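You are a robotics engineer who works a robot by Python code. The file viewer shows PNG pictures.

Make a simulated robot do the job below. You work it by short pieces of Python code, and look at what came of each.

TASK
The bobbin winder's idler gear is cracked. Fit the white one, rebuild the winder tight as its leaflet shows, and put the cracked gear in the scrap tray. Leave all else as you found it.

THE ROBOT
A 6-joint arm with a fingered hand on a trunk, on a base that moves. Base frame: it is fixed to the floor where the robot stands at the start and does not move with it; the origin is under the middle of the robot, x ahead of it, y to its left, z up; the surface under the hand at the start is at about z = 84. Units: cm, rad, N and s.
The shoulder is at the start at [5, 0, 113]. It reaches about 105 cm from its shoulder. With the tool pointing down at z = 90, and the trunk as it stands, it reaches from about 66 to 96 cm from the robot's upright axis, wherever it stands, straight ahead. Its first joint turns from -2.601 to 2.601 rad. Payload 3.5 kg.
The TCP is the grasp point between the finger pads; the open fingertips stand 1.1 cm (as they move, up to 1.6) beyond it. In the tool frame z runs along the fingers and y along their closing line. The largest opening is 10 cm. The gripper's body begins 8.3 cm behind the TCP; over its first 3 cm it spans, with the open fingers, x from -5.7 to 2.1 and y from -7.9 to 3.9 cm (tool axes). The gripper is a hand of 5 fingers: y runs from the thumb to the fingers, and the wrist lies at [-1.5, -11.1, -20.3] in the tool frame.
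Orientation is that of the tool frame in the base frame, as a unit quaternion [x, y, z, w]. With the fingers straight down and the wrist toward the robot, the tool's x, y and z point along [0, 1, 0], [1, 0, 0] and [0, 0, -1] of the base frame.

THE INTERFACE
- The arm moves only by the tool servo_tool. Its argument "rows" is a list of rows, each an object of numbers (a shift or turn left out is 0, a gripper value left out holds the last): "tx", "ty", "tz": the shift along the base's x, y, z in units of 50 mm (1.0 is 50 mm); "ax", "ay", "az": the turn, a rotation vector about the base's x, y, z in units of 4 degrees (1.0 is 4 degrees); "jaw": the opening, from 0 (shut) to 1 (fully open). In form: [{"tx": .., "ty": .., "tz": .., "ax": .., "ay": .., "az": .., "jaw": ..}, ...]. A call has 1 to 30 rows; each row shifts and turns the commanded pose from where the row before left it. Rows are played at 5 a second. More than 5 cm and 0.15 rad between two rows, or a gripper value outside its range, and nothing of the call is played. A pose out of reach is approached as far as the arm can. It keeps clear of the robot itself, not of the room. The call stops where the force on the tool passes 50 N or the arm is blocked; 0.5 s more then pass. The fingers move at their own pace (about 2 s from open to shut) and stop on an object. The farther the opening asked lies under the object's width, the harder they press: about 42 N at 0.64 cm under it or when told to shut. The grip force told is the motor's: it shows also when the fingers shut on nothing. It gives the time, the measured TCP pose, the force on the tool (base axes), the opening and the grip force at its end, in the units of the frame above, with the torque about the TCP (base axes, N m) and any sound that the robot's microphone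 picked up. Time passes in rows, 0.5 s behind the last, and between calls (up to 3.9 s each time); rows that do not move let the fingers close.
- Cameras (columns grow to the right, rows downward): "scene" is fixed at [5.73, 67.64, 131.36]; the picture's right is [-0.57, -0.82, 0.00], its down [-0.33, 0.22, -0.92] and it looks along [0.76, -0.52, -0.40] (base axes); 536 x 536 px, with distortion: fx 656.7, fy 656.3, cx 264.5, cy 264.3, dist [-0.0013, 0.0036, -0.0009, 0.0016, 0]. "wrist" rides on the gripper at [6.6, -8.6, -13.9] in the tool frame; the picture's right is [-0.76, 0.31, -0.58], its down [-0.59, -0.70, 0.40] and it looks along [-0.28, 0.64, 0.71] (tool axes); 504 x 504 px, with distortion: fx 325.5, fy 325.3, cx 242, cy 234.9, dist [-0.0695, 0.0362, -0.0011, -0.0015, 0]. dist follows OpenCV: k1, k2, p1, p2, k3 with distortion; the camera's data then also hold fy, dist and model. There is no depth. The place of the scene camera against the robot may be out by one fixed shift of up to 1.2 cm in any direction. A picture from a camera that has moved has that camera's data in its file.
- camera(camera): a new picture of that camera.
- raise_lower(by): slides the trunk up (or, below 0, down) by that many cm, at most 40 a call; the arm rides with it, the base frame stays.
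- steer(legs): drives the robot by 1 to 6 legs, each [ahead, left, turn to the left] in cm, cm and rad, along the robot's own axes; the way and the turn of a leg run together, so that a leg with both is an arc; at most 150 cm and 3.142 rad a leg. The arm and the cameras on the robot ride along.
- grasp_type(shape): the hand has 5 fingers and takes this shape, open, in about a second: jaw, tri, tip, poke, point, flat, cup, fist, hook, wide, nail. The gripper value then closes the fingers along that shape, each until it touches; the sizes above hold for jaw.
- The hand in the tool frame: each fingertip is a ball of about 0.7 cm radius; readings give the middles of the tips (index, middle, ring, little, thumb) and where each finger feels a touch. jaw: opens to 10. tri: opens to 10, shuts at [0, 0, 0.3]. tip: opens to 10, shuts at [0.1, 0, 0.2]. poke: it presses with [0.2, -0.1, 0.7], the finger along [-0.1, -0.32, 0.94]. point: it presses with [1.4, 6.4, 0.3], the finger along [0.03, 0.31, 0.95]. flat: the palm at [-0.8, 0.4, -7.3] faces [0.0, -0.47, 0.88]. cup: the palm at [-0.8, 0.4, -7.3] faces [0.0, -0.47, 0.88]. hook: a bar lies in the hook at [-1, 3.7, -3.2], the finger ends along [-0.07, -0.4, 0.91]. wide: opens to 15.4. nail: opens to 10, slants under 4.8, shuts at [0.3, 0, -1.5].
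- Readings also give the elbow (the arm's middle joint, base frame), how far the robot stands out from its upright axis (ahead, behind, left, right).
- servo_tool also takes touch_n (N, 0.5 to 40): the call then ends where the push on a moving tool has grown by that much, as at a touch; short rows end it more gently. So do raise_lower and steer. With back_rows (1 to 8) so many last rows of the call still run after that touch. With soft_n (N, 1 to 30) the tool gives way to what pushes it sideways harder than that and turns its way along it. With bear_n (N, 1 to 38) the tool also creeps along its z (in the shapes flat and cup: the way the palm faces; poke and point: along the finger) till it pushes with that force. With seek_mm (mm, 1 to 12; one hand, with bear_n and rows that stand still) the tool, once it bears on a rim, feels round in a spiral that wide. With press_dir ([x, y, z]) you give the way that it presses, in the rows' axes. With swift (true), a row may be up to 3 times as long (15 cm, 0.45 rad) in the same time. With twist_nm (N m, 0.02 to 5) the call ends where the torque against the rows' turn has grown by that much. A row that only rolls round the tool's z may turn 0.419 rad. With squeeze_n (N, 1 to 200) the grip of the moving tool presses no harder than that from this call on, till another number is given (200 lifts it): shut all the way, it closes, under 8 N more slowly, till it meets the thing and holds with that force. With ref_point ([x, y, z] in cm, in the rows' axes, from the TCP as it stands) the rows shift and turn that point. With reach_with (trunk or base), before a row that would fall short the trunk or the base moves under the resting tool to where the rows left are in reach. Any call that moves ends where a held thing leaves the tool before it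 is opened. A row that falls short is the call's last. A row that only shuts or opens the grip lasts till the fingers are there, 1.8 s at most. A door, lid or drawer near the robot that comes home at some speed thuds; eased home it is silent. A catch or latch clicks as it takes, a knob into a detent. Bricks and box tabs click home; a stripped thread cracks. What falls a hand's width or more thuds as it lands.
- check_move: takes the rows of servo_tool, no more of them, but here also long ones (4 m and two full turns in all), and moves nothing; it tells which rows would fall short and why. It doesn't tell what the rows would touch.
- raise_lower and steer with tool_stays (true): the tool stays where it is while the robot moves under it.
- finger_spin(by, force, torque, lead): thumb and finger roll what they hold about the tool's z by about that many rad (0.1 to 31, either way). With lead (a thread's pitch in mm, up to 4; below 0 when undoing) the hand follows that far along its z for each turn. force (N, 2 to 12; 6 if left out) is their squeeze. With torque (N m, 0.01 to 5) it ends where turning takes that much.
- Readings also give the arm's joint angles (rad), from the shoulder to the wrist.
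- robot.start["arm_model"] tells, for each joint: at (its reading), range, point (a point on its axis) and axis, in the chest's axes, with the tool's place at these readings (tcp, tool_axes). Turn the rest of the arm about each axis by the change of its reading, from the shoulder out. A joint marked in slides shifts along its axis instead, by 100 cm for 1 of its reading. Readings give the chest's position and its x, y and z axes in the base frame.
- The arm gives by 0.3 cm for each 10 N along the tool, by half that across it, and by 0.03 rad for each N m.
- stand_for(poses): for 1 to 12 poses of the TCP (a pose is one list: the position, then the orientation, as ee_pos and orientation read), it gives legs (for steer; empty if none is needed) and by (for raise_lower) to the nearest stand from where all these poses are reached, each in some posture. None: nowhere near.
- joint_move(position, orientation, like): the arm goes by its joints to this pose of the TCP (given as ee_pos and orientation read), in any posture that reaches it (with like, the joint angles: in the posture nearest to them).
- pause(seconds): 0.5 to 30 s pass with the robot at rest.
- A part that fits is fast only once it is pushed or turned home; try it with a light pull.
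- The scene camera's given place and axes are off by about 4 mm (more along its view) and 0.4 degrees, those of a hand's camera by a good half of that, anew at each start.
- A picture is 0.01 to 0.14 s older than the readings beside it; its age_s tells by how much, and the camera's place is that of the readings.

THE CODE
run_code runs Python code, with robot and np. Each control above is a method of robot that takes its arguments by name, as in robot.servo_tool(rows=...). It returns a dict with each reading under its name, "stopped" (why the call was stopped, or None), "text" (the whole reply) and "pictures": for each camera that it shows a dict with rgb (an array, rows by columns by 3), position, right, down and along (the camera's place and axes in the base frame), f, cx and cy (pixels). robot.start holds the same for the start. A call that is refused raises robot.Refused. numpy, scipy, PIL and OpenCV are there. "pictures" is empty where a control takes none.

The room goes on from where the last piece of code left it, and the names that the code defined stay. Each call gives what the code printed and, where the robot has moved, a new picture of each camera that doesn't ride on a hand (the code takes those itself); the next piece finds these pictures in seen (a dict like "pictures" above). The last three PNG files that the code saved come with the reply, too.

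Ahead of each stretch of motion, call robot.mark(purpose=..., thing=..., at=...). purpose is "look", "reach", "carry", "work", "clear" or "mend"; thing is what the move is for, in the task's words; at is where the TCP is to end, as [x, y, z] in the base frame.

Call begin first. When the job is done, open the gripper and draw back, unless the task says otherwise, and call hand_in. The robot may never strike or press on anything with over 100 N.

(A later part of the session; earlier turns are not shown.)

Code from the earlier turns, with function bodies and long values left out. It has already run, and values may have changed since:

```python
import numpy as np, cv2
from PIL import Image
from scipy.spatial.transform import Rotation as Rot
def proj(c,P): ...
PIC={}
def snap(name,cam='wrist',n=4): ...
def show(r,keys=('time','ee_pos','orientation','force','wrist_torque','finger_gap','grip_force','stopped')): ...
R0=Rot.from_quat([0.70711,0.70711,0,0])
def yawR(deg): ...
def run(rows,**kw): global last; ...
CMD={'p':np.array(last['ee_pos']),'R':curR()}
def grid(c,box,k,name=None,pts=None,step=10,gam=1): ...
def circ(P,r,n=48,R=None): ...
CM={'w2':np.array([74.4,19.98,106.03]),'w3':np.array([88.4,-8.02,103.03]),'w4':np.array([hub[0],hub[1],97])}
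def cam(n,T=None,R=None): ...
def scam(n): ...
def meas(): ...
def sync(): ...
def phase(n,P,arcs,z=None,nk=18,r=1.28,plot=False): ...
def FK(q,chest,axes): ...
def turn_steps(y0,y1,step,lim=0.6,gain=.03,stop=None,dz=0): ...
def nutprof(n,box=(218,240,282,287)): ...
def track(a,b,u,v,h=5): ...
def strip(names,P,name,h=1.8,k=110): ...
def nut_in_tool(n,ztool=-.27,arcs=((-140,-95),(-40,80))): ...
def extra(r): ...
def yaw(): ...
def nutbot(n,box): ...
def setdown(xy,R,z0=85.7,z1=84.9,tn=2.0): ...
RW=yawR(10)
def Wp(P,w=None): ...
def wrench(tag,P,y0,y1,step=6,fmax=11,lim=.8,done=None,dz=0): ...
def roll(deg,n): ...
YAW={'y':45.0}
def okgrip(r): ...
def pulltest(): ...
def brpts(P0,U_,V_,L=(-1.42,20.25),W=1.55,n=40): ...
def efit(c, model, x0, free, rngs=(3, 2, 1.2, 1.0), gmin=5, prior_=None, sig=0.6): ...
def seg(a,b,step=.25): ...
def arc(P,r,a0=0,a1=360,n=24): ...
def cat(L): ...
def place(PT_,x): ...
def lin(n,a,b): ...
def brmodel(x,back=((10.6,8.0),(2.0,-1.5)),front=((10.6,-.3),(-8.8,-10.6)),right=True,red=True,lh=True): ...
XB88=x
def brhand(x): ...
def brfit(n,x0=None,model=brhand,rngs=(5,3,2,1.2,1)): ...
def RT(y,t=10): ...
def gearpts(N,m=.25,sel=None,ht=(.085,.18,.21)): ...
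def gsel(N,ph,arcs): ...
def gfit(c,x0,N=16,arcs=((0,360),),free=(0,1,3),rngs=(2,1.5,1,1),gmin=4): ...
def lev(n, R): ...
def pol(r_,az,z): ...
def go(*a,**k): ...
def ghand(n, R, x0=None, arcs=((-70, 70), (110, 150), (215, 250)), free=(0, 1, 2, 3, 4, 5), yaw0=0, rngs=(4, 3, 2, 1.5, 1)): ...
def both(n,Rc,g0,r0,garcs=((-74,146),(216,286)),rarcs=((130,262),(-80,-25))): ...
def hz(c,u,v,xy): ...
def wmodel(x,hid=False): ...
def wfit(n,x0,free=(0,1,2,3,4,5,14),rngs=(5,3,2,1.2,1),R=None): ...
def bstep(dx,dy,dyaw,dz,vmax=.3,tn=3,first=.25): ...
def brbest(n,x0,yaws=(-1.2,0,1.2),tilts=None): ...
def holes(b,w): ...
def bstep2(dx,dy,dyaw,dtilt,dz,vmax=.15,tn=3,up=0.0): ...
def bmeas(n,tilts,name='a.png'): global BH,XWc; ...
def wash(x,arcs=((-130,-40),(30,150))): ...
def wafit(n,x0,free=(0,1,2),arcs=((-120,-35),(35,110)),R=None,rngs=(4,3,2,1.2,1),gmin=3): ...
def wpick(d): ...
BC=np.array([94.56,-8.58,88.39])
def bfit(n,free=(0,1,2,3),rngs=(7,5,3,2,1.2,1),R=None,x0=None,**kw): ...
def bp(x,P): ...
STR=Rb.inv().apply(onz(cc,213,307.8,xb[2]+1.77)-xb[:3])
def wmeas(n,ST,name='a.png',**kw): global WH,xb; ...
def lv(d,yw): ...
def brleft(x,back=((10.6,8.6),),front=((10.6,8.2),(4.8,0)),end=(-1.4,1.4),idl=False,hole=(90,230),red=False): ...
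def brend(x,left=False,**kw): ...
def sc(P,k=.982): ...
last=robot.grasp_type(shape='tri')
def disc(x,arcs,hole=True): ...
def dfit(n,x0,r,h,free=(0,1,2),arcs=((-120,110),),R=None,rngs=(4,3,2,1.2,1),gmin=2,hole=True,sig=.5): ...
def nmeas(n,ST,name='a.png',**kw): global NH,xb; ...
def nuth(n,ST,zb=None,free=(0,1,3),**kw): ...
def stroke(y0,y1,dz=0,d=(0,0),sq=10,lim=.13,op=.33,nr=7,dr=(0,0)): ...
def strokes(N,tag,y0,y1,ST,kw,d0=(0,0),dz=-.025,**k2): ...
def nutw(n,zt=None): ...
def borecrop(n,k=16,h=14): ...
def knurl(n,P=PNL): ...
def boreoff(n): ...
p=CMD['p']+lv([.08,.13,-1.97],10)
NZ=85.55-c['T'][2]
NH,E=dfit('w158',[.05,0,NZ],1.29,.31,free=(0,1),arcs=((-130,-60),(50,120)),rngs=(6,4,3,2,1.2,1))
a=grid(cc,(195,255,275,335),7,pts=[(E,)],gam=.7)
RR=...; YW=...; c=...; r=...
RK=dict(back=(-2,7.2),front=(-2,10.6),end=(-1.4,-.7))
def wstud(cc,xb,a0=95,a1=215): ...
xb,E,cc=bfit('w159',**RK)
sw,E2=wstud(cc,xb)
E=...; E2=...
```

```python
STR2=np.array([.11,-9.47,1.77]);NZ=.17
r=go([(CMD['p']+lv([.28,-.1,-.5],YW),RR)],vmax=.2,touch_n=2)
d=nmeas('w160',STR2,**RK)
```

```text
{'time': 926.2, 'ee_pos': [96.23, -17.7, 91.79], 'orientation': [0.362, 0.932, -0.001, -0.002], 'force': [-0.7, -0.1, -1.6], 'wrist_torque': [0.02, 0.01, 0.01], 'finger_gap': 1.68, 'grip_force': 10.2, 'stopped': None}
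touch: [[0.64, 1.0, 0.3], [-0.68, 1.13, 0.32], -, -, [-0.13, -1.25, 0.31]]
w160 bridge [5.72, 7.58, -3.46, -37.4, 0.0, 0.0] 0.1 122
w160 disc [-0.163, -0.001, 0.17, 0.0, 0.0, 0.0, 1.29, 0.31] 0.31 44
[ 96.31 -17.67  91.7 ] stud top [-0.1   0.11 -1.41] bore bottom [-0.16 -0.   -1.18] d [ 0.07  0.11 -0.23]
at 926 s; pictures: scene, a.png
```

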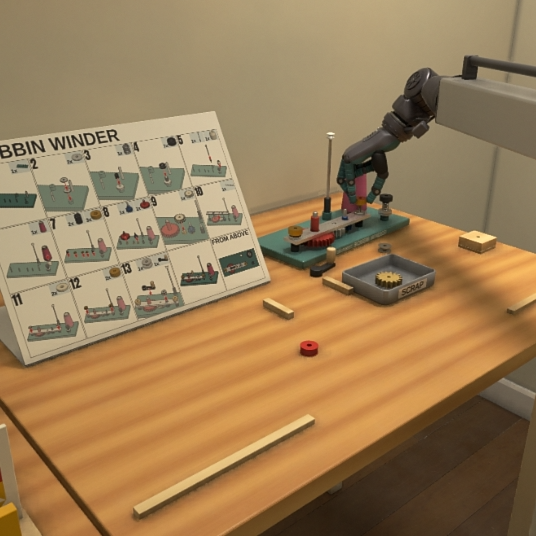

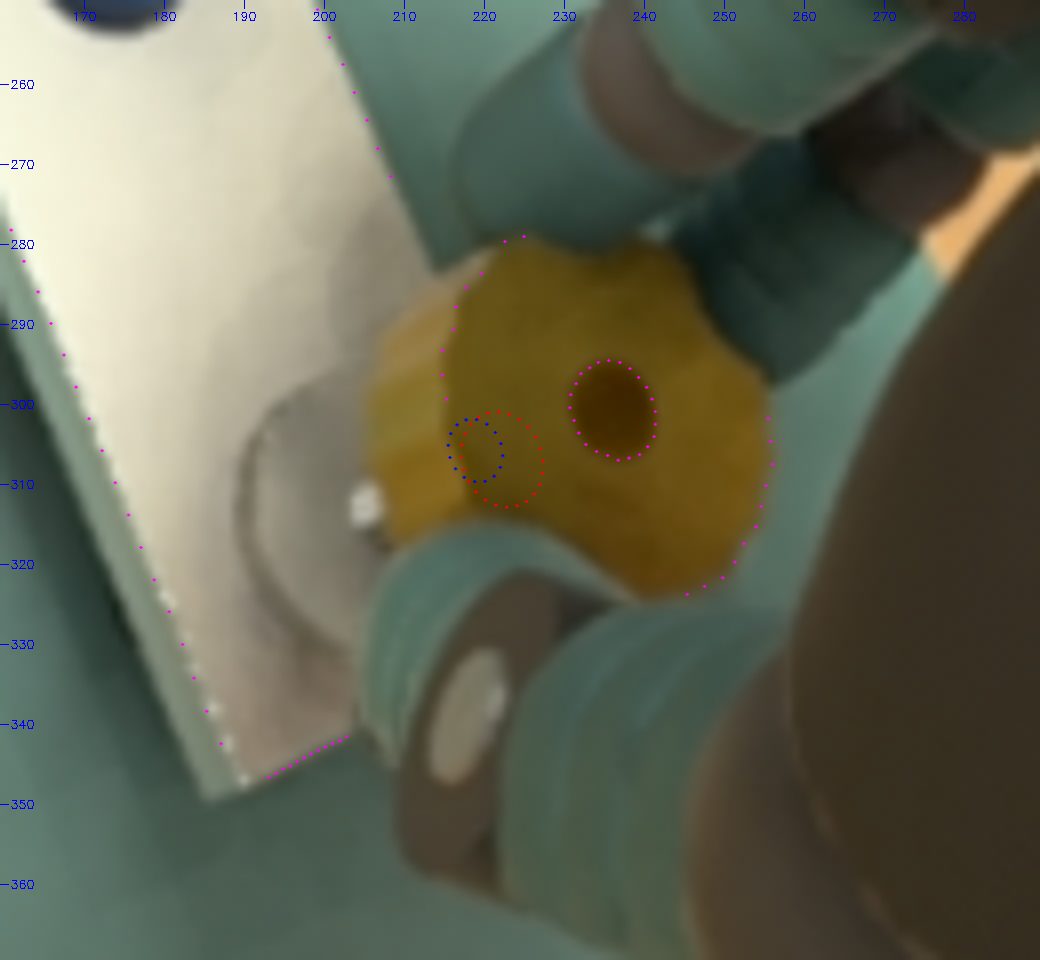

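```python
p=CMD['p']+lv([.06,.07,0],YW)
r=go([(p+[0,0,-.06],RR),(p+[0,0,-1.55],RR)],vmax=.1,ease=False,touch_n=3.2)
d=nmeas('w161',STR2,**RK)
```

```text
{'time': 928.3, 'ee_pos': [96.43, -17.55, 91.38], 'orientation': [0.362, 0.932, -0.001, -0.002], 'force': [-0.7, 0.0, 2.1], 'wrist_torque': [0.0, -0.01, -0.03], 'finger_gap': 1.32, 'grip_force': 8.4, 'stopped': "stopped in row 8: the force on the tool changed by as much as was asked; the commanded pose now lies on the row's line, as far along as the tool got"}
touch: [[0.55, 0.94, 0.29], [-0.76, 1.12, 0.23], -, -, [-0.02, -1.21, 0.23]]
w161 bridge [5.55, 7.62, -3.17, -37.45, 0.0, 0.0] 0.09 123
w161 disc [-0.114, -0.217, 0.17, 0.0, 0.0, 0.0, 1.29, 0.31] 0.17 34
[ 96.44 -17.53  91.4 ] stud top [-0.27  0.15 -1.12] bore bottom [-0.11 -0.22 -1.18] d [-0.16  0.37  0.06]
at 928 s; pictures: scene, a.png
```

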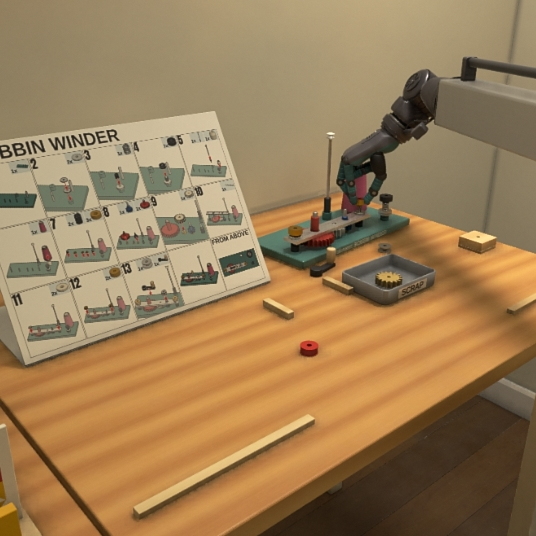

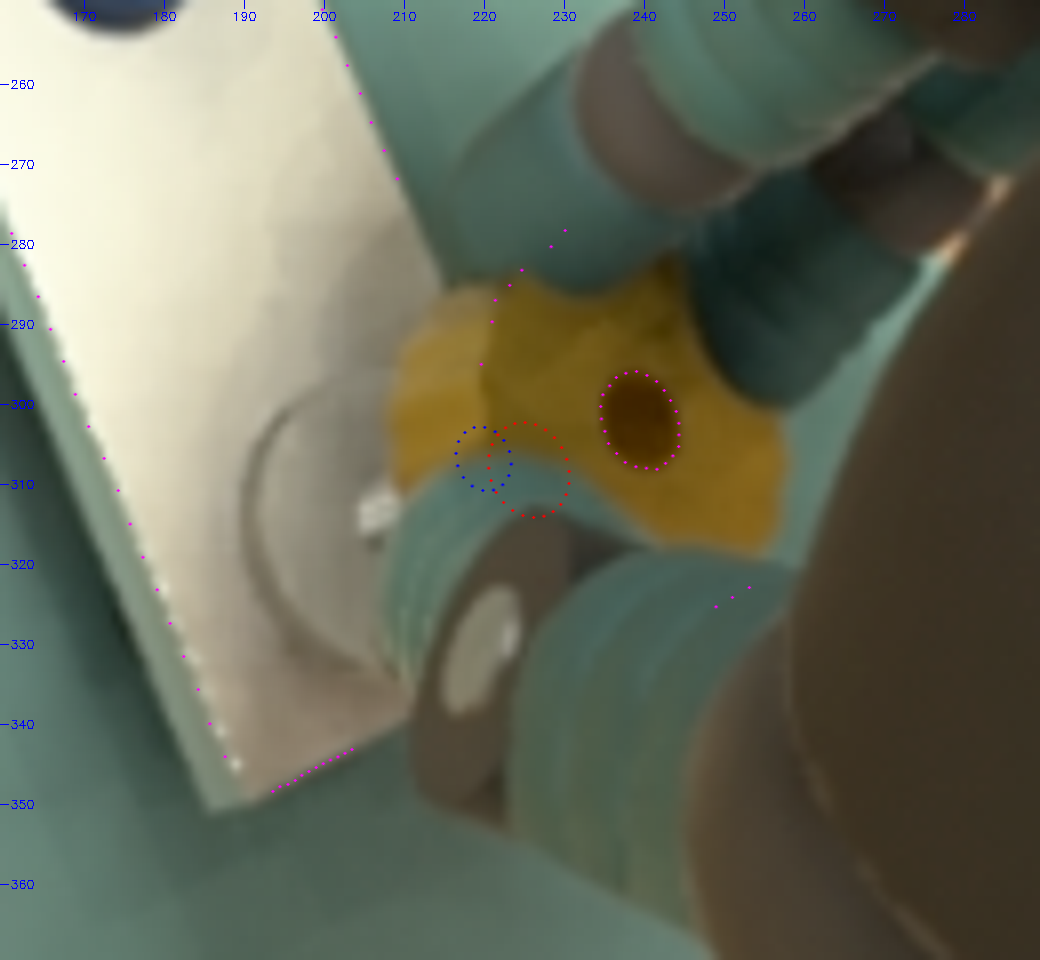

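```python
print(last['fingertips'],last['touch'],last['finger_gap'],last['grip_force'],last['force'],extra(last))
snap('w161b',n=10);CM['w161b']=CMD['p'].copy()
a=grid(cam('w160'),(195,265,270,335),7,gam=.6);b=grid(cam('w161b'),(195,265,270,335),7,gam=.6);Image.fromarray(np.hstack([a,b])).save('a.png')
snap('s86','scene',n=16);grid(scam('s86'),(340,185,385,230),22,'b.png',gam=.7)
```

```text
[[0.79, 0.96, 0.35], [-0.95, 1.31, 0.25], [-2.36, -2.05, -5.57], [-3.17, -1.72, -6.14], [0.07, -1.34, 0.24]] [[0.55, 0.94, 0.29], [-0.76, 1.12, 0.23], None, None, [-0.02, -1.21, 0.23]] 1.32 8.4 [-0.7, 0.0, 2.1] ['touch: [[0.55, 0.94, 0.29], [-0.76, 1.12, 0.23], -, -, [-0.02, -1.21, 0.23]]', "stopped in row 8: the force on the tool changed by as much as was asked; the commanded pose now lies on the row's line, as far along as the tool got"]
at 928 s; pictures: a.png, b.png
```

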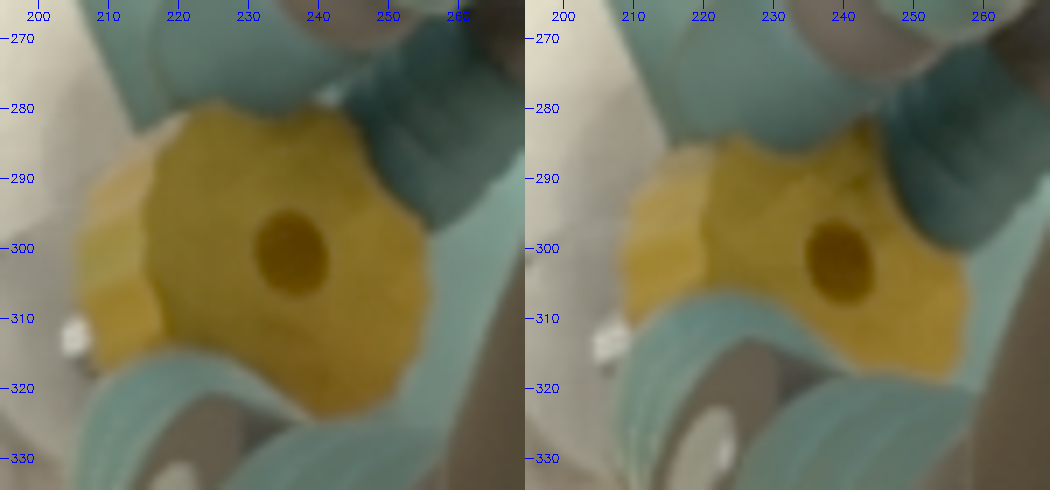

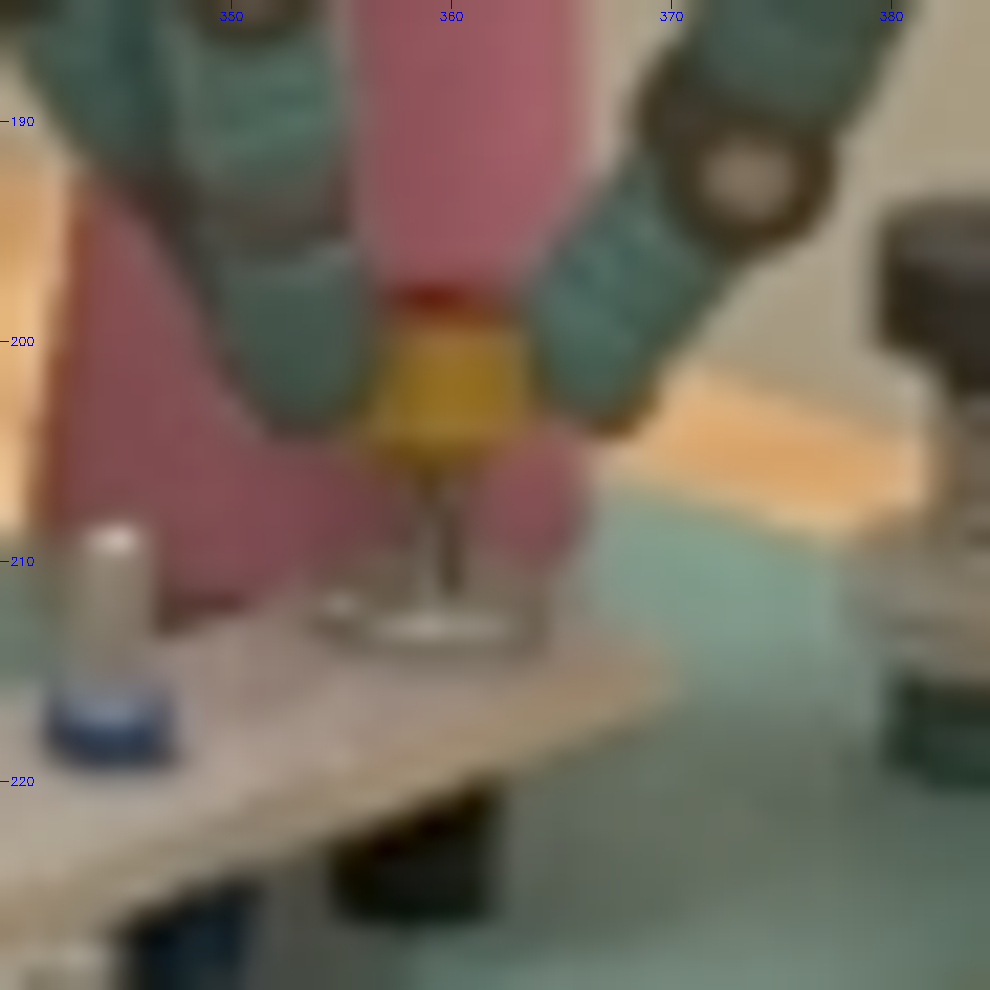

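```python
robot.mark(purpose='mend',thing='right thumb nut',at=[96.25,-17.6,91.6])
p=CMD['p'].copy()
r=go([(p+[0,0,.2],RR),(p+lv([-.11,.09,.25],YW),RR)],vmax=.1,ease=False,extra=1);print(r['fingertips'])
def nutmodel(x,arcs=((-125,-65),(60,125)),low=(85,135)):
    L=[arc([0,0,0],x[6],a,b,int((b-a)/5)) for a,b in arcs]+[arc([0,0,0],x[7],n=24)]+([arc([0,0,-x[8]],x[6],low[0],low[1],10)] if low else []);return place(cat(L),x)
def nfit(n,x0,free,**kw):
    cc=cam(n,np.zeros(3),R0);x,E,e,m=efit(cc,lambda x:nutmodel(x,**kw),x0,list(free),rngs=(3,2.5,2,1.2,1),gmin=1.5,sig=.5);print(n,'nut',np.round(x,2).tolist(),round(e,2),m);return x,E
x0,E=nfit('w158',[-.15,0,.17,0,0,0,1.29,.31,1.0],(0,1,8));a=grid(cam('w158'),(195,265,270,335),7,gam=.6,pts=[(E,)])
x1,E=nfit('w160',x0,(0,1,4,5))
d=nmeas('w162',STR2,'b.png',**RK)
x2,E=nfit('w162',np.r_[NH[:3],0,0,4,x0[6:]],(0,1,4,5));b=grid(cam('w162'),(195,265,270,335),7,gam=.6,pts=[(E,)])
Image.fromarray(np.hstack([a,b])).save('a.png')
```

```text
{'time': 929.4, 'ee_pos': [96.22, -17.66, 91.49], 'orientation': [0.362, 0.932, -0.001, -0.002], 'force': [-0.5, 0.1, 0.1], 'wrist_torque': [0.0, -0.02, 0.0], 'finger_gap': 1.24, 'grip_force': 7.2, 'stopped': None}
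touch: [[0.61, 0.85, 0.34], [-0.7, 1.08, 0.31], -, -, [0.01, -1.15, 0.23]]
[[0.92, 1.0, 0.33], [-0.95, 1.31, 0.25], [-2.36, -2.05, -5.57], [-3.17, -1.72, -6.14], [0.07, -1.34, 0.24]]
w158 nut [-0.15, -0.01, 0.17, 0.0, 0.0, 0.0, 1.29, 0.31, 0.96] 0.26 55
w160 nut [-0.16, -0.01, 0.17, 0.0, -4.59, 1.33, 1.29, 0.31, 0.96] 0.25 58
w162 bridge [5.73, 7.57, -3.31, -37.37, 0.0, 0.0] 0.09 122
w162 disc [-0.118, -0.201, 0.17, 0.0, 0.0, 0.0, 1.29, 0.31] 0.15 32
[ 96.25 -17.62  91.55] stud top [-0.08  0.1  -1.27] bore bottom [-0.12 -0.2  -1.18] d [ 0.03  0.3  -0.09]
w162 nut [-0.12, -0.19, 0.17, 0.0, 0.29, 5.31, 1.29, 0.31, 0.96] 0.22 54
at 929 s; pictures: scene, b.png, a.png
```

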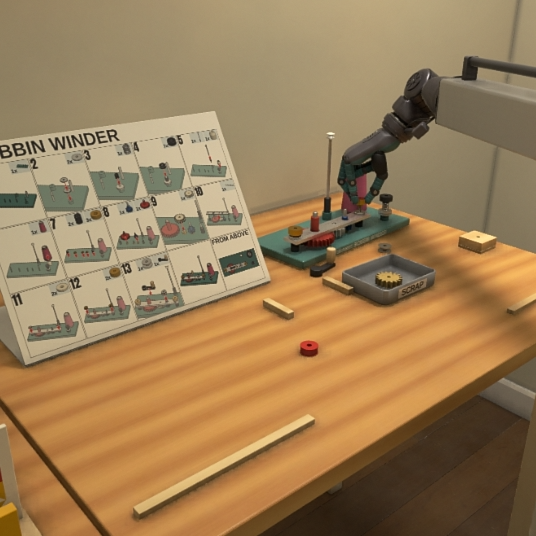

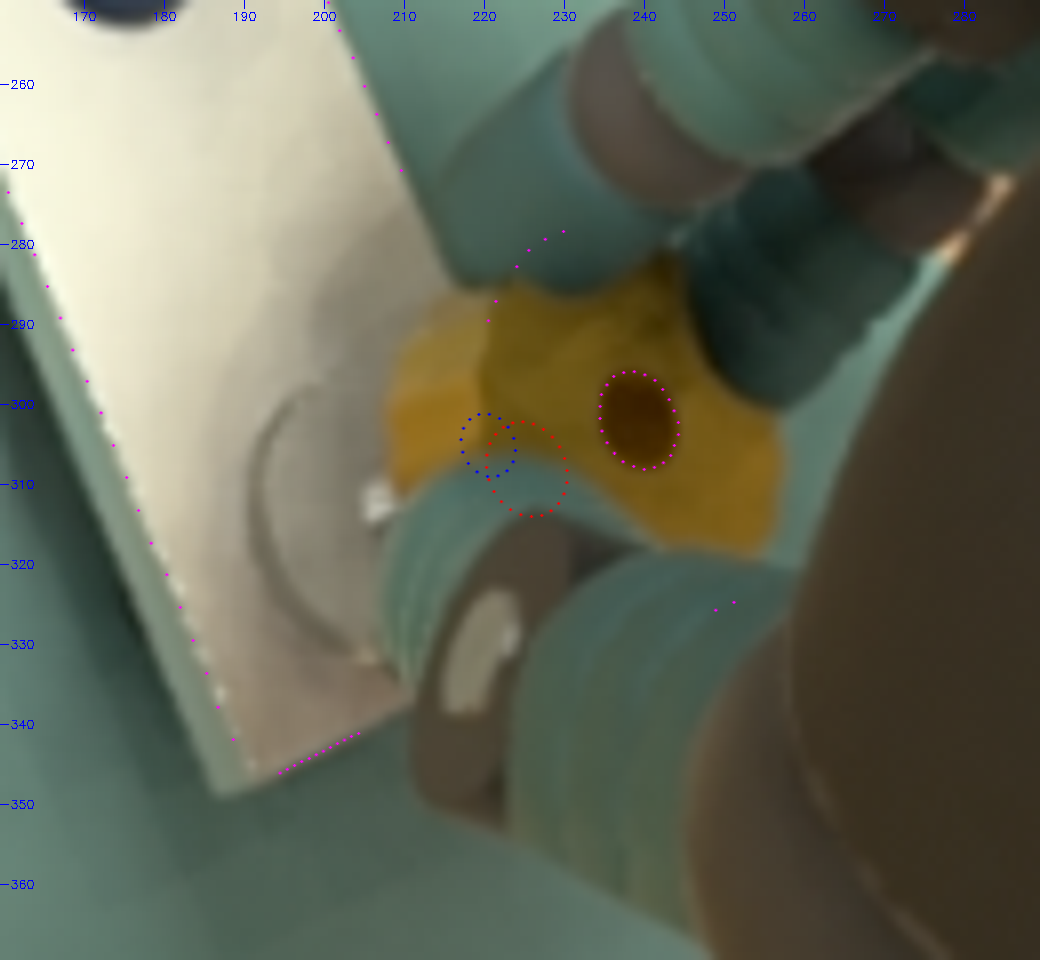

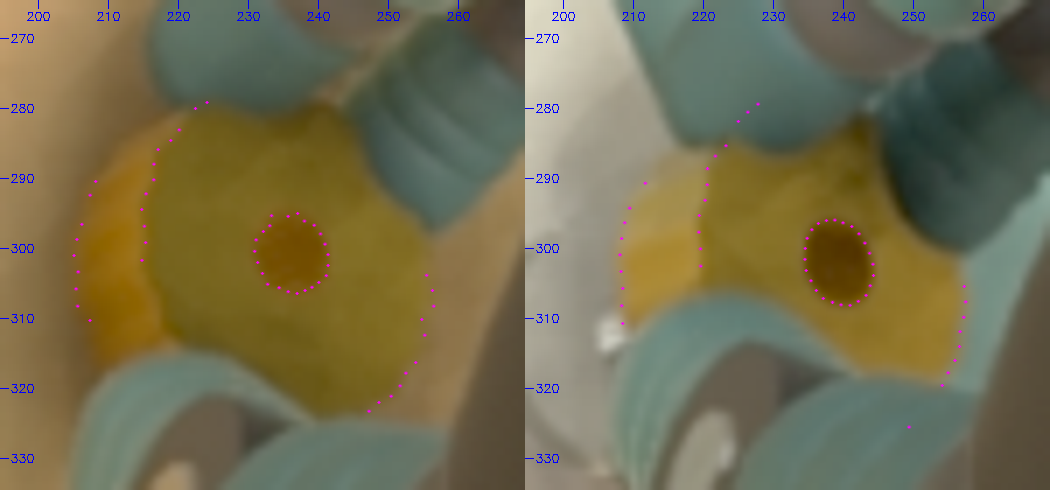

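```python
RR=RT(YW,5)
r=go([(CMD['p']+lv([.03,.23,.03],YW),RR)],vmax=.08,wmax=.025,extra=1);print(r['fingertips'])
NX=x2.copy()
def nmeas2(n,name='a.png'):
    global NX,xb
    snap(n,n=8);CM[n]=CMD['p'].copy();c=cam(n)
    Rl=RT(0,5);cc=cam(n,np.zeros(3),Rl);y=XB88.copy();y[:6]=np.r_[lv(BC-c['T'],-YW),10.5-YW,0,0]
    xb,E,e,m=efit(cc,lambda x:brend(x,**RK),y,[0,1,2,3],rngs=(7,5,3,2,1.2,1),gmin=4);print('bridge',np.round(xb[:4],2),round(e,2),m)
    xb2,_,e,m=efit(cc,lambda x:brend(x,**RK),xb,[0,1,2,3,4,5],rngs=(1.2,1),gmin=4);print('bridge6',np.round(xb2[:6],2),round(e,2),m)
    NX,E2=nfit(n,NX,(0,1,4,5));Rq=Rl*R0.inv()
    h=Rq.apply(bp(NX,[0,0,-1.35]));t=Rq.apply(NX[:3]);cp=np.array(cc['position']);s=cp+(bp(xb,STR2)-cp)*.982;d=s-h;print(c['T'],'stud top',s,'nut top',t,'bore bottom',h,'d',d)
    grid(cc,(170,260,280,360),9,name,pts=[(E,),(E2,),(proj(cc,circ(s,.22,16)),(0,0,255)),(proj(cc,circ(h,.33,24)),(255,0,0))],gam=.7);return d
d=nmeas2('w163')
snap('s87','scene',n=16);grid(scam('s87'),(340,185,385,230),22,'b.png',gam=.7)
```

```text
{'time': 930.7, 'ee_pos': [95.98, -17.48, 91.54], 'orientation': [0.362, 0.931, -0.019, 0.037], 'force': [-0.5, 0.3, -0.8], 'wrist_torque': [0.02, 0.03, -0.03], 'finger_gap': 1.24, 'grip_force': 6.9, 'stopped': None}
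touch: [[0.57, 0.94, 0.21], [-0.78, 1.11, 0.34], -, -, [-0.12, -1.28, 0.2]]
[[0.92, 1.0, 0.33], [-0.91, 1.48, 0.33], [-2.36, -2.05, -5.57], [-3.17, -1.72, -6.14], [-0.02, -1.38, 0.24]]
bridge [  5.72   7.27  -3.23 -37.43] 0.1 126
bridge6 [  5.73   7.26  -3.26 -37.51  -0.62  -0.2 ] 0.09 125
w163 nut [-0.12, -0.24, 0.17, 0.0, -1.71, 5.98, 1.29, 0.31, 0.96] 0.18 55
[ 96.02 -17.47  91.59] stud top [-0.11 -0.18 -1.2 ] nut top [-0.12 -0.22  0.19] bore bottom [-0.08 -0.2  -1.16] d [-0.03  0.02 -0.04]
at 931 s; pictures: scene, a.png, b.png
```

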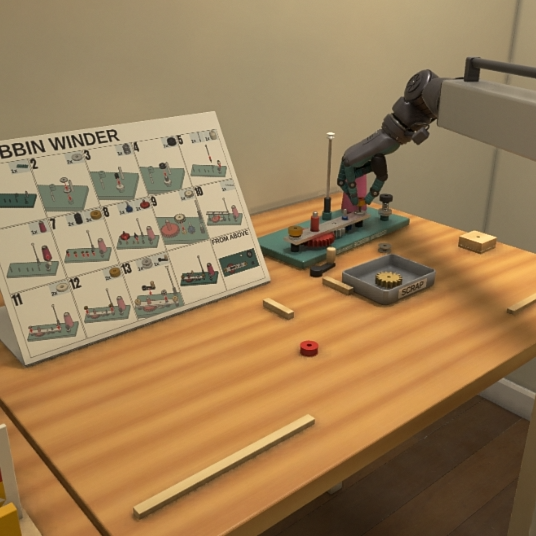

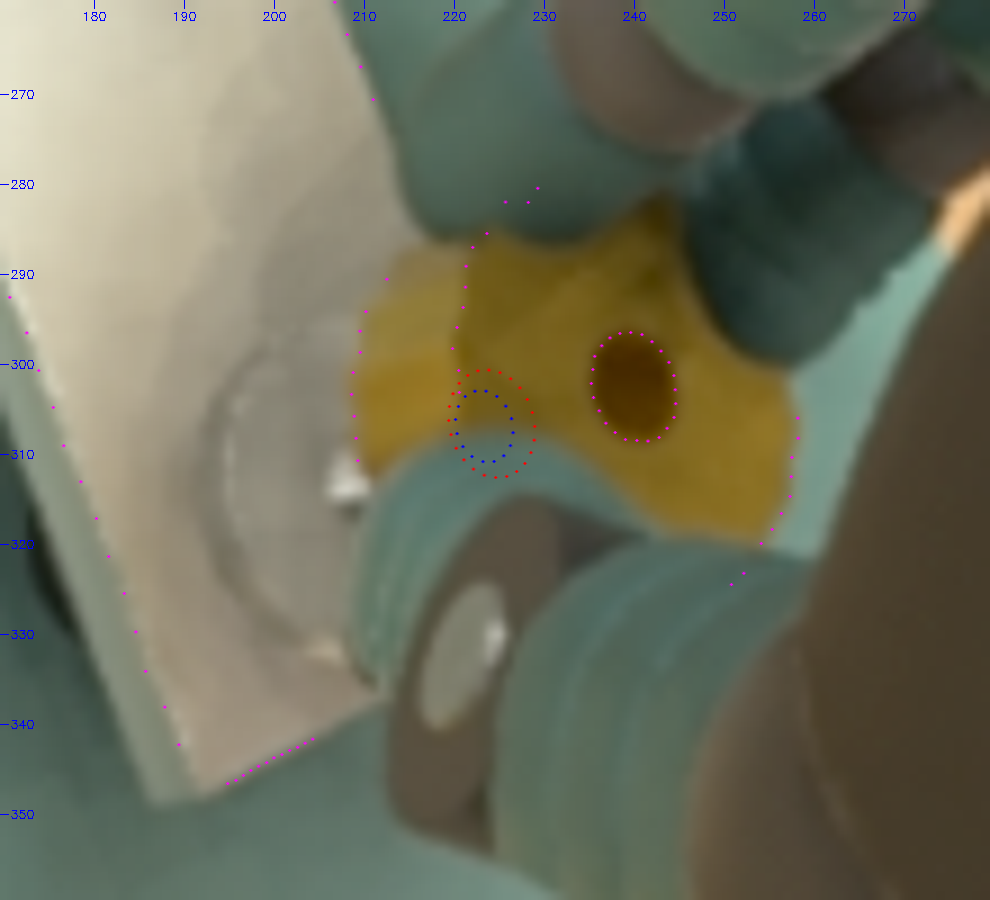

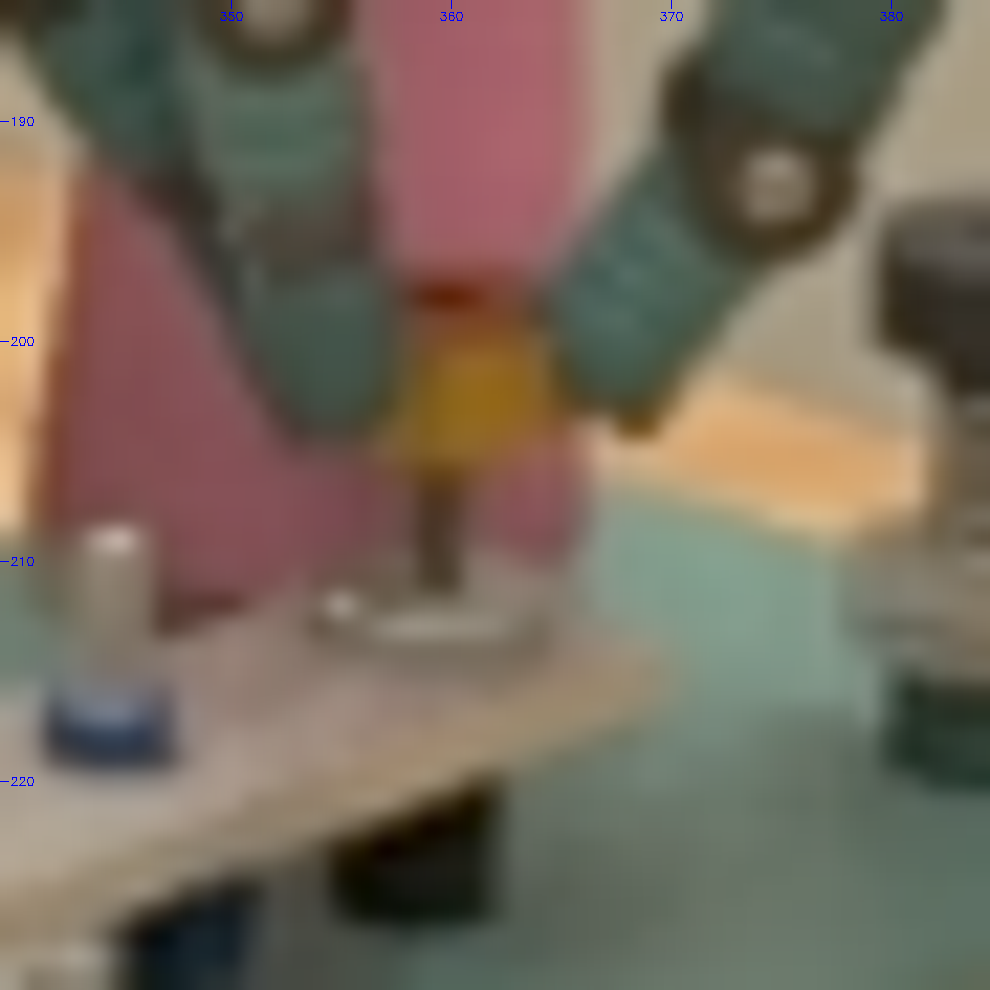

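```python
r=go([(CMD['p']+[0,0,-1.2],RR)],vmax=.07,ease=False,touch_n=2.5);print(r['fingertips'])
d=nmeas2('w164')
snap('s88','scene',n=16);grid(scam('s88'),(340,185,385,230),22,'b.png',gam=.7)
```

```text
{'time': 933.9, 'ee_pos': [95.98, -17.54, 90.65], 'orientation': [0.36, 0.932, -0.018, 0.037], 'force': [-3.6, 1.5, -1.9], 'wrist_torque': [0.03, -0.01, 0.05], 'finger_gap': 1.19, 'grip_force': 6.8, 'stopped': "stopped in row 13: the force on the tool changed by as much as was asked; the commanded pose now lies on the row's line, as far along as the tool got"}
touch: [[0.45, 0.86, 0.35], [-0.92, 1.05, 0.44], -, -, [-0.03, -1.12, 0.28]]
[[0.86, 0.7, 0.21], [-0.91, 1.2, 0.42], [-2.35, -1.93, -5.65], [-3.17, -1.72, -6.14], [0.1, -1.31, 0.29]]
bridge [  5.8    7.18  -2.39 -37.5 ] 0.11 121
bridge6 [  5.83   7.16  -2.44 -37.75  -0.76  -0.45] 0.1 121
w164 nut [-0.26, -0.23, 0.17, 0.0, -24.98, 13.08, 1.29, 0.31, 0.96] 0.32 46
[ 96.   -17.45  90.66] stud top [-0.03 -0.26 -0.37] nut top [-0.26 -0.21  0.19] bore bottom [ 0.31 -0.04 -1.02] d [-0.34 -0.22  0.65]
at 934 s; pictures: scene, a.png, b.png
```

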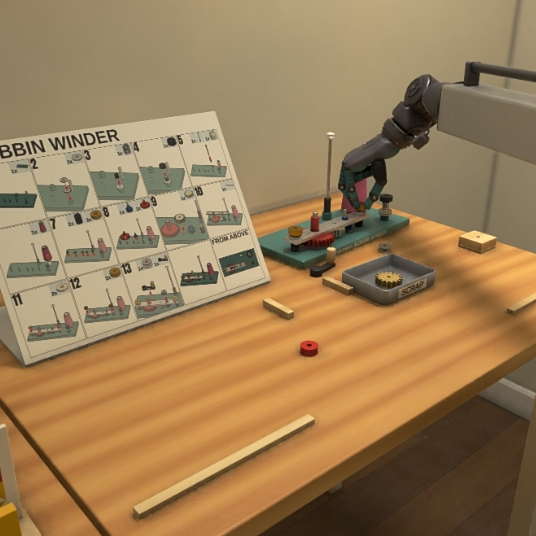

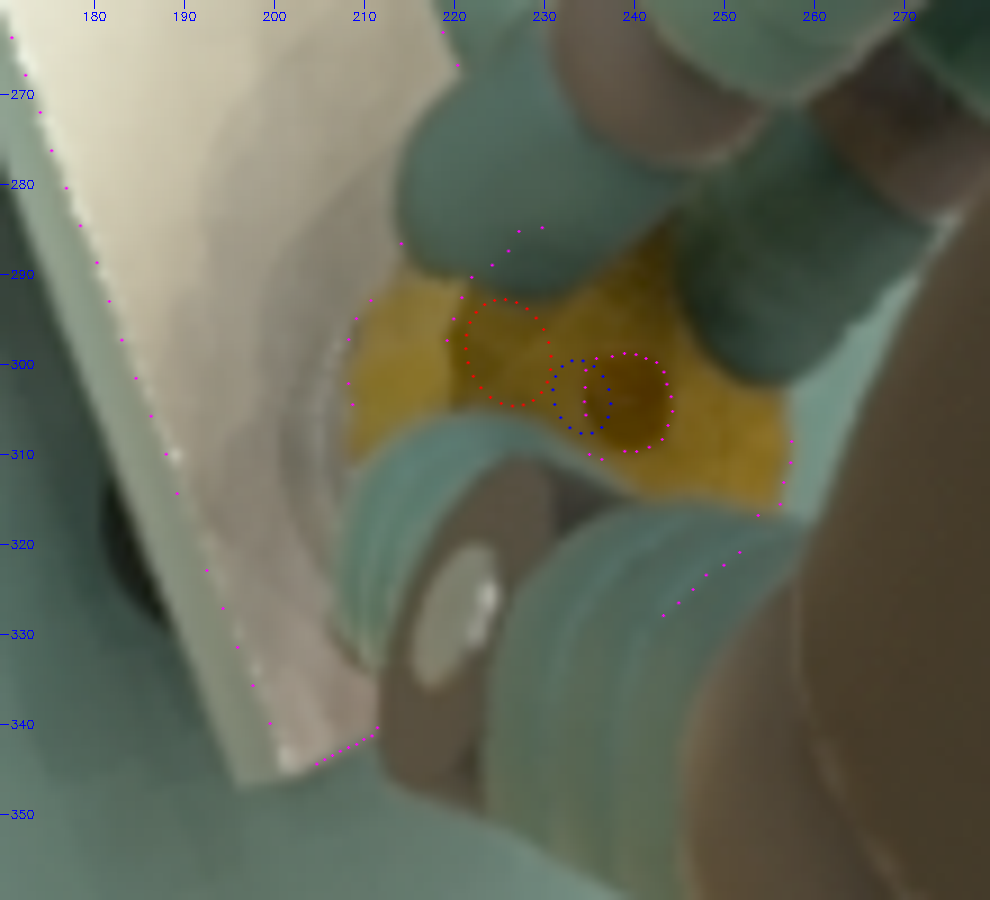

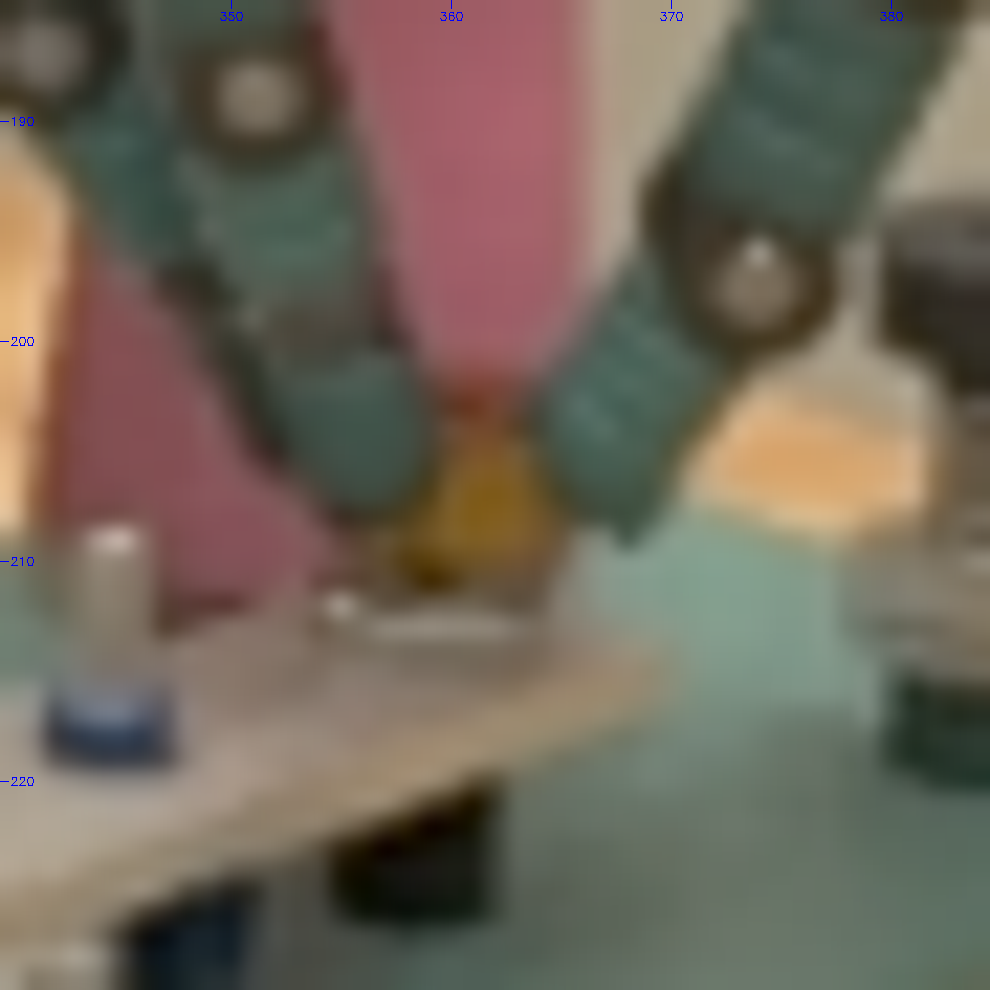

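```python
robot.mark(purpose='work',thing='right thumb nut',at=[96.15,-17.68,90.0])
r=run([{'jaw':.33},{},{}]);show(r);print(r['fingertips'],r.get('touch'))
RR=yawR(YW)
r=go([([96.13,-17.68,90.3],RR)],vmax=.2,wmax=.04)
snap('w165',n=8);CM['w165']=CMD['p'].copy();c=cam('w165')
xb,E,cc=bfit('w165',back=(-2,6.5),front=(-2,10),end=None);st=sc(bp(xb,[STR2[0],STR2[1],0]))
x,E2=dfit('w165',st+[0,0,2.2],1.29,.31,free=(0,1,2),arcs=((-130,120),),rngs=(5,4,3,2,1.2,1));print(c['T'],'stud foot',st,'nut-stud',x[:3]-st)
grid(cc,(170,250,280,350),9,'a.png',pts=[(E,),(E2,)],gam=.7)
snap('s89','scene',n=16);grid(scam('s89'),(340,185,385,230),22,'b.png',gam=.7)
```

```text
{'time': 935.6, 'ee_pos': [96.04, -17.51, 90.96], 'orientation': [0.362, 0.931, -0.018, 0.036], 'force': [0.2, 0.4, 0.3], 'wrist_torque': [-0.02, -0.04, -0.02], 'finger_gap': 3.51, 'grip_force': 0.1, 'stopped': None}
[[0.92, 2.41, 0.33], [-0.91, 2.39, 0.41], [-2.38, -1.77, -4.08], [-3.33, -1.61, -4.91], [-0.05, -2.46, 0.31]] None
{'time': 936.9, 'ee_pos': [96.17, -17.77, 90.5], 'orientation': [0.361, 0.932, -0.002, -0.002], 'force': [-1.0, 0.1, 0.8], 'wrist_torque': [0.02, -0.02, 0.03], 'finger_gap': 3.51, 'grip_force': 0.0, 'stopped': None}
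w165 bridge [5.8, 7.47, -2.25, -37.41, 0.0, 0.0] 0.1 109
w165 disc [-0.089, -0.032, 0.206, 0.0, 0.0, 0.0, 1.29, 0.31] 0.28 63
[ 96.17 -17.69  90.43] stud foot [-0.02  0.   -1.96] nut-stud [-0.07 -0.04  2.17]
at 937 s; pictures: scene, a.png, b.png
```

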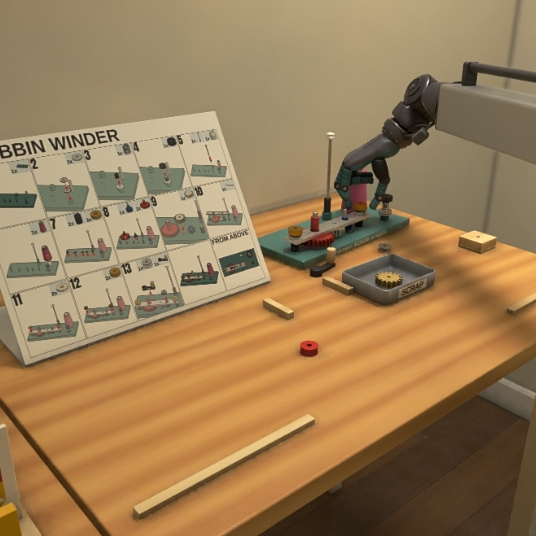

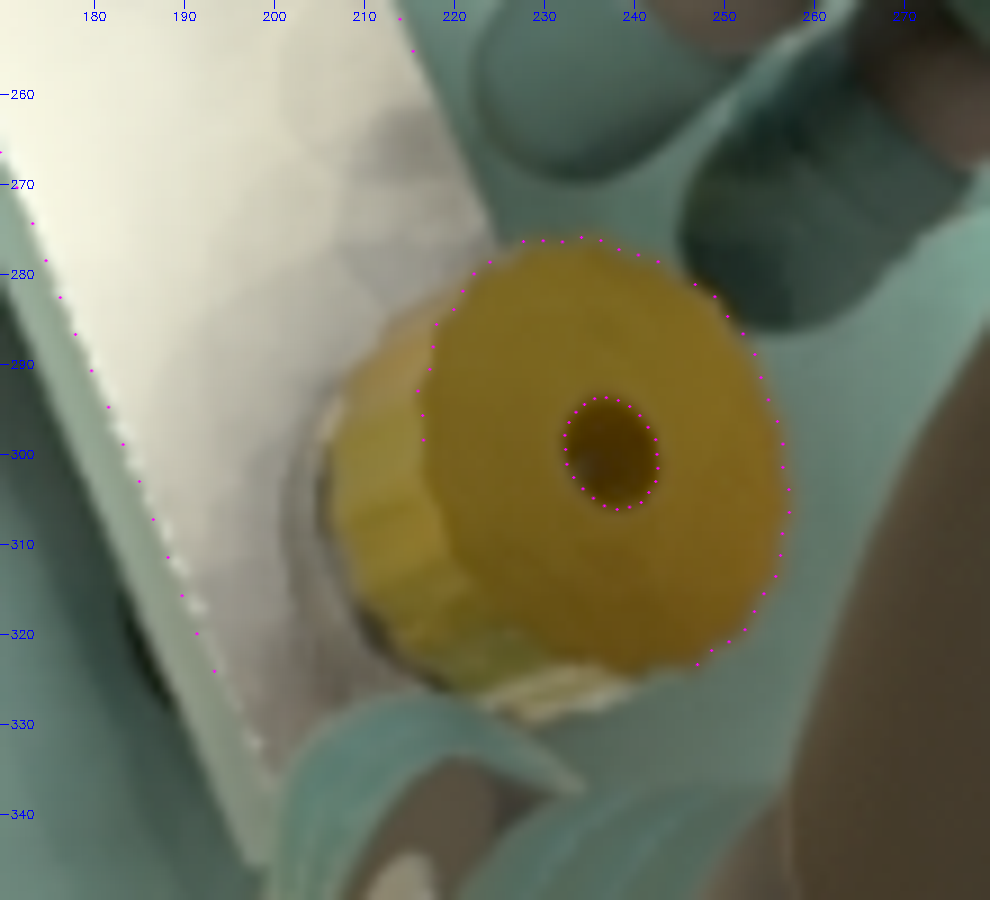

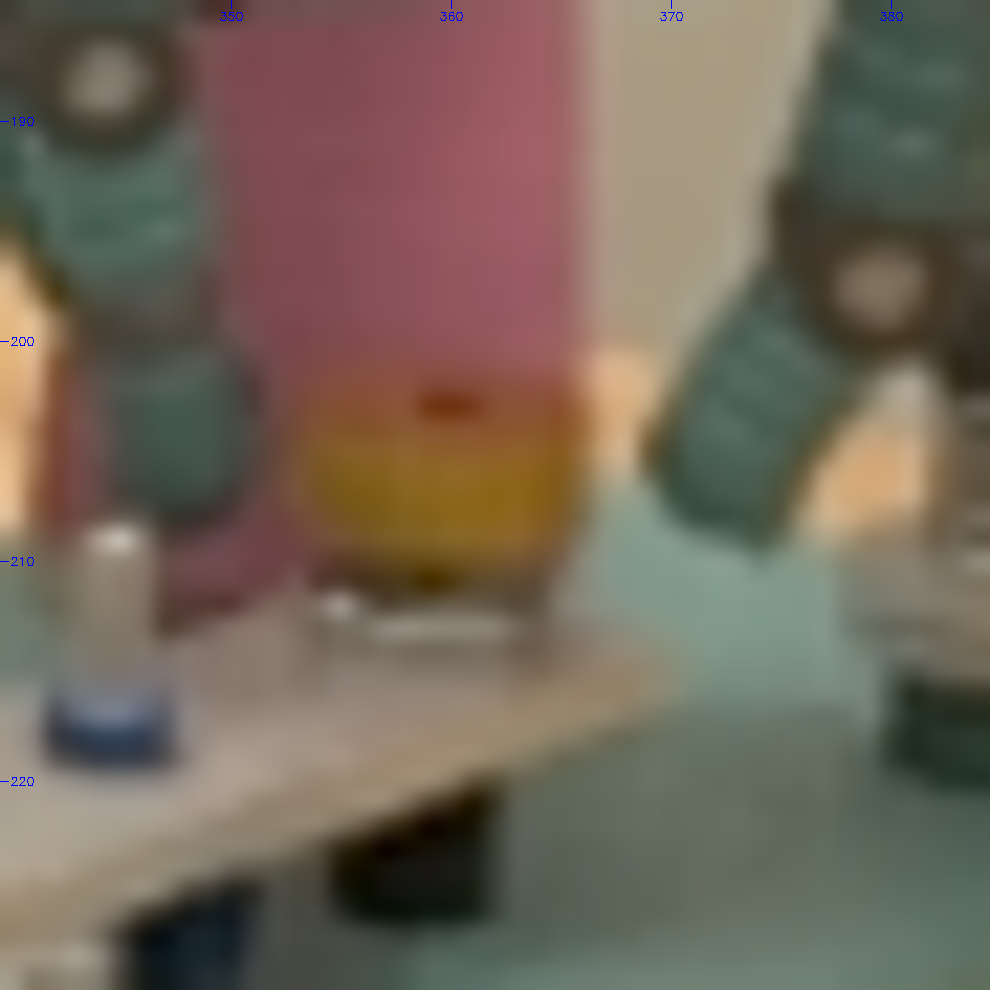

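```python
r=run([{'jaw':0.0},{}],squeeze_n=10);print(r['fingertips'],r['force'])
rows=roll(-91,9)
for q in rows: q['tz']=-.1/5/9
r=run(rows,twist_nm=.2);show(r);print(r['fingertips'],r.get('touch'))
def recentre(r,deg=-93):
    A=np.eye(2)-Rot.from_euler('z',deg,degrees=True).as_matrix()[:2,:2];return np.clip(.5*np.linalg.solve(A,np.array(r['force'][:2])/35),-.08,.08)
def rheight(n):
    snap(n,n=6);CM[n]=CMD['p'].copy();c=cam(n)
    xb,E,cc=bfit(n,back=(1,7.5),front=(1,7.5),end=None);f=bp(xb,[STR2[0],STR2[1],0])
    y=np.r_[sc(f)+[0,0,2],0,0,0,1.29,.31];xn,E2,e2,m2=efit(cc,lambda x:disc(x,((-130,-60),(50,120))),y,[0,1],rngs=(5,4,3,2,1.2,1),gmin=2,sig=.5)
    uv=proj(cc,xn[:3])[0];q=hz(cc,uv[0],uv[1],f[:2]);h=(q[2]-f[2])*.982;print('   height %.3f'%h,'foot',sc(f));return h
if not r['stopped']:
    CMD['p']=CMD['p']+[0,0,-.1];YAW['y']=-43;YAW['dr']=np.zeros(2);CMD['R']=yawR(-43);rheight('w166')
    for k in range(4):
        r=stroke(50,-43,dz=-.025,d=recentre(r),nr=8,lim=.15)
        if not okgrip(r): print('halt',r['fingertips'],r.get('touch'));break
        rheight('w167_%d'%k)
grid(cam([k for k in PIC if k.startswith('w16')][-1]),(150,240,290,360),7,'a.png',gam=.8)
```

```text
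[[0.85, 1.35, 0.41], [-0.88, 1.85, 0.36], [-2.38, -1.77, -4.08], [-3.33, -1.61, -4.91], [0.05, -2.1, 0.24]] [1.5, 0.5, 0.3]
{'time': 940.6, 'ee_pos': [96.27, -17.57, 90.44], 'orientation': [0.917, 0.398, 0.003, -0.002], 'force': [6.9, 2.6, 0.7], 'wrist_torque': [-0.01, -0.04, 0.01], 'finger_gap': 1.76, 'grip_force': 10.1, 'stopped': None}
[[0.85, 1.35, 0.41], [-0.78, 1.6, 0.39], [-2.31, -2.0, -5.47], [-3.28, -1.65, -6.3], [0.04, -1.7, 0.16]] [[0.63, 0.99, 0.37], [-0.69, 1.18, 0.38], None, None, [-0.09, -1.18, 0.22]]
w166 bridge [-7.61, 5.5, -2.14, 53.22, 0.0, 0.0] 0.09 80
   height 2.224 foot [-0.11  0.03 -1.85]
948.0 [96.07, -17.79, 90.36] [0.2, 2.0, 0.0] 7.0 | [96.21, -17.67, 90.42] [3.1, 3.7, -0.1] tq 0.0 gap 1.66 9.9 th [0.03, -1.71] None 
w167_0 bridge [-7.67, 5.48, -2.15, 53.63, 0.0, 0.0] 0.09 80
   height 2.204 foot [-0.13  0.07 -1.86]
954.2 [96.13, -17.66, 90.42] [-0.6, 1.0, -0.4] 7.1 | [96.1, -17.63, 90.39] [1.1, 0.5, -0.2] tq 0.02 gap 1.87 10.1 th [0.01, -1.81] None 
w167_1 bridge [-7.7, 5.55, -2.06, 53.58, 0.0, 0.0] 0.09 80
   height 2.181 foot [-0.17  0.14 -1.78]
960.3 [96.39, -17.73, 90.4] [0.1, 0.9, 0.5] 4.6 | [96.24, -17.71, 90.35] [1.8, 2.2, -0.2] tq 0.04 gap 1.75 10.2 th [0.17, -1.78] None 
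w167_2 bridge [-7.71, 5.58, -2.14, 53.39, 0.0, 0.0] 0.09 80
   height 2.154 foot [-0.2   0.14 -1.85]
966.3 [96.32, -17.79, 90.51] [-1.2, 1.4, -1.1] 8.8 | [96.31, -17.78, 90.47] [2.7, 2.0, 1.5] tq 0.02 gap 1.68 9.9 th [0.1, -1.65] None 
w167_3 bridge [-7.71, 5.56, -2.14, 53.84, 0.0, 0.0] 0.09 80
   height 2.116 foot [-0.15  0.18 -1.85]
at 966 s; pictures: scene, a.png
```

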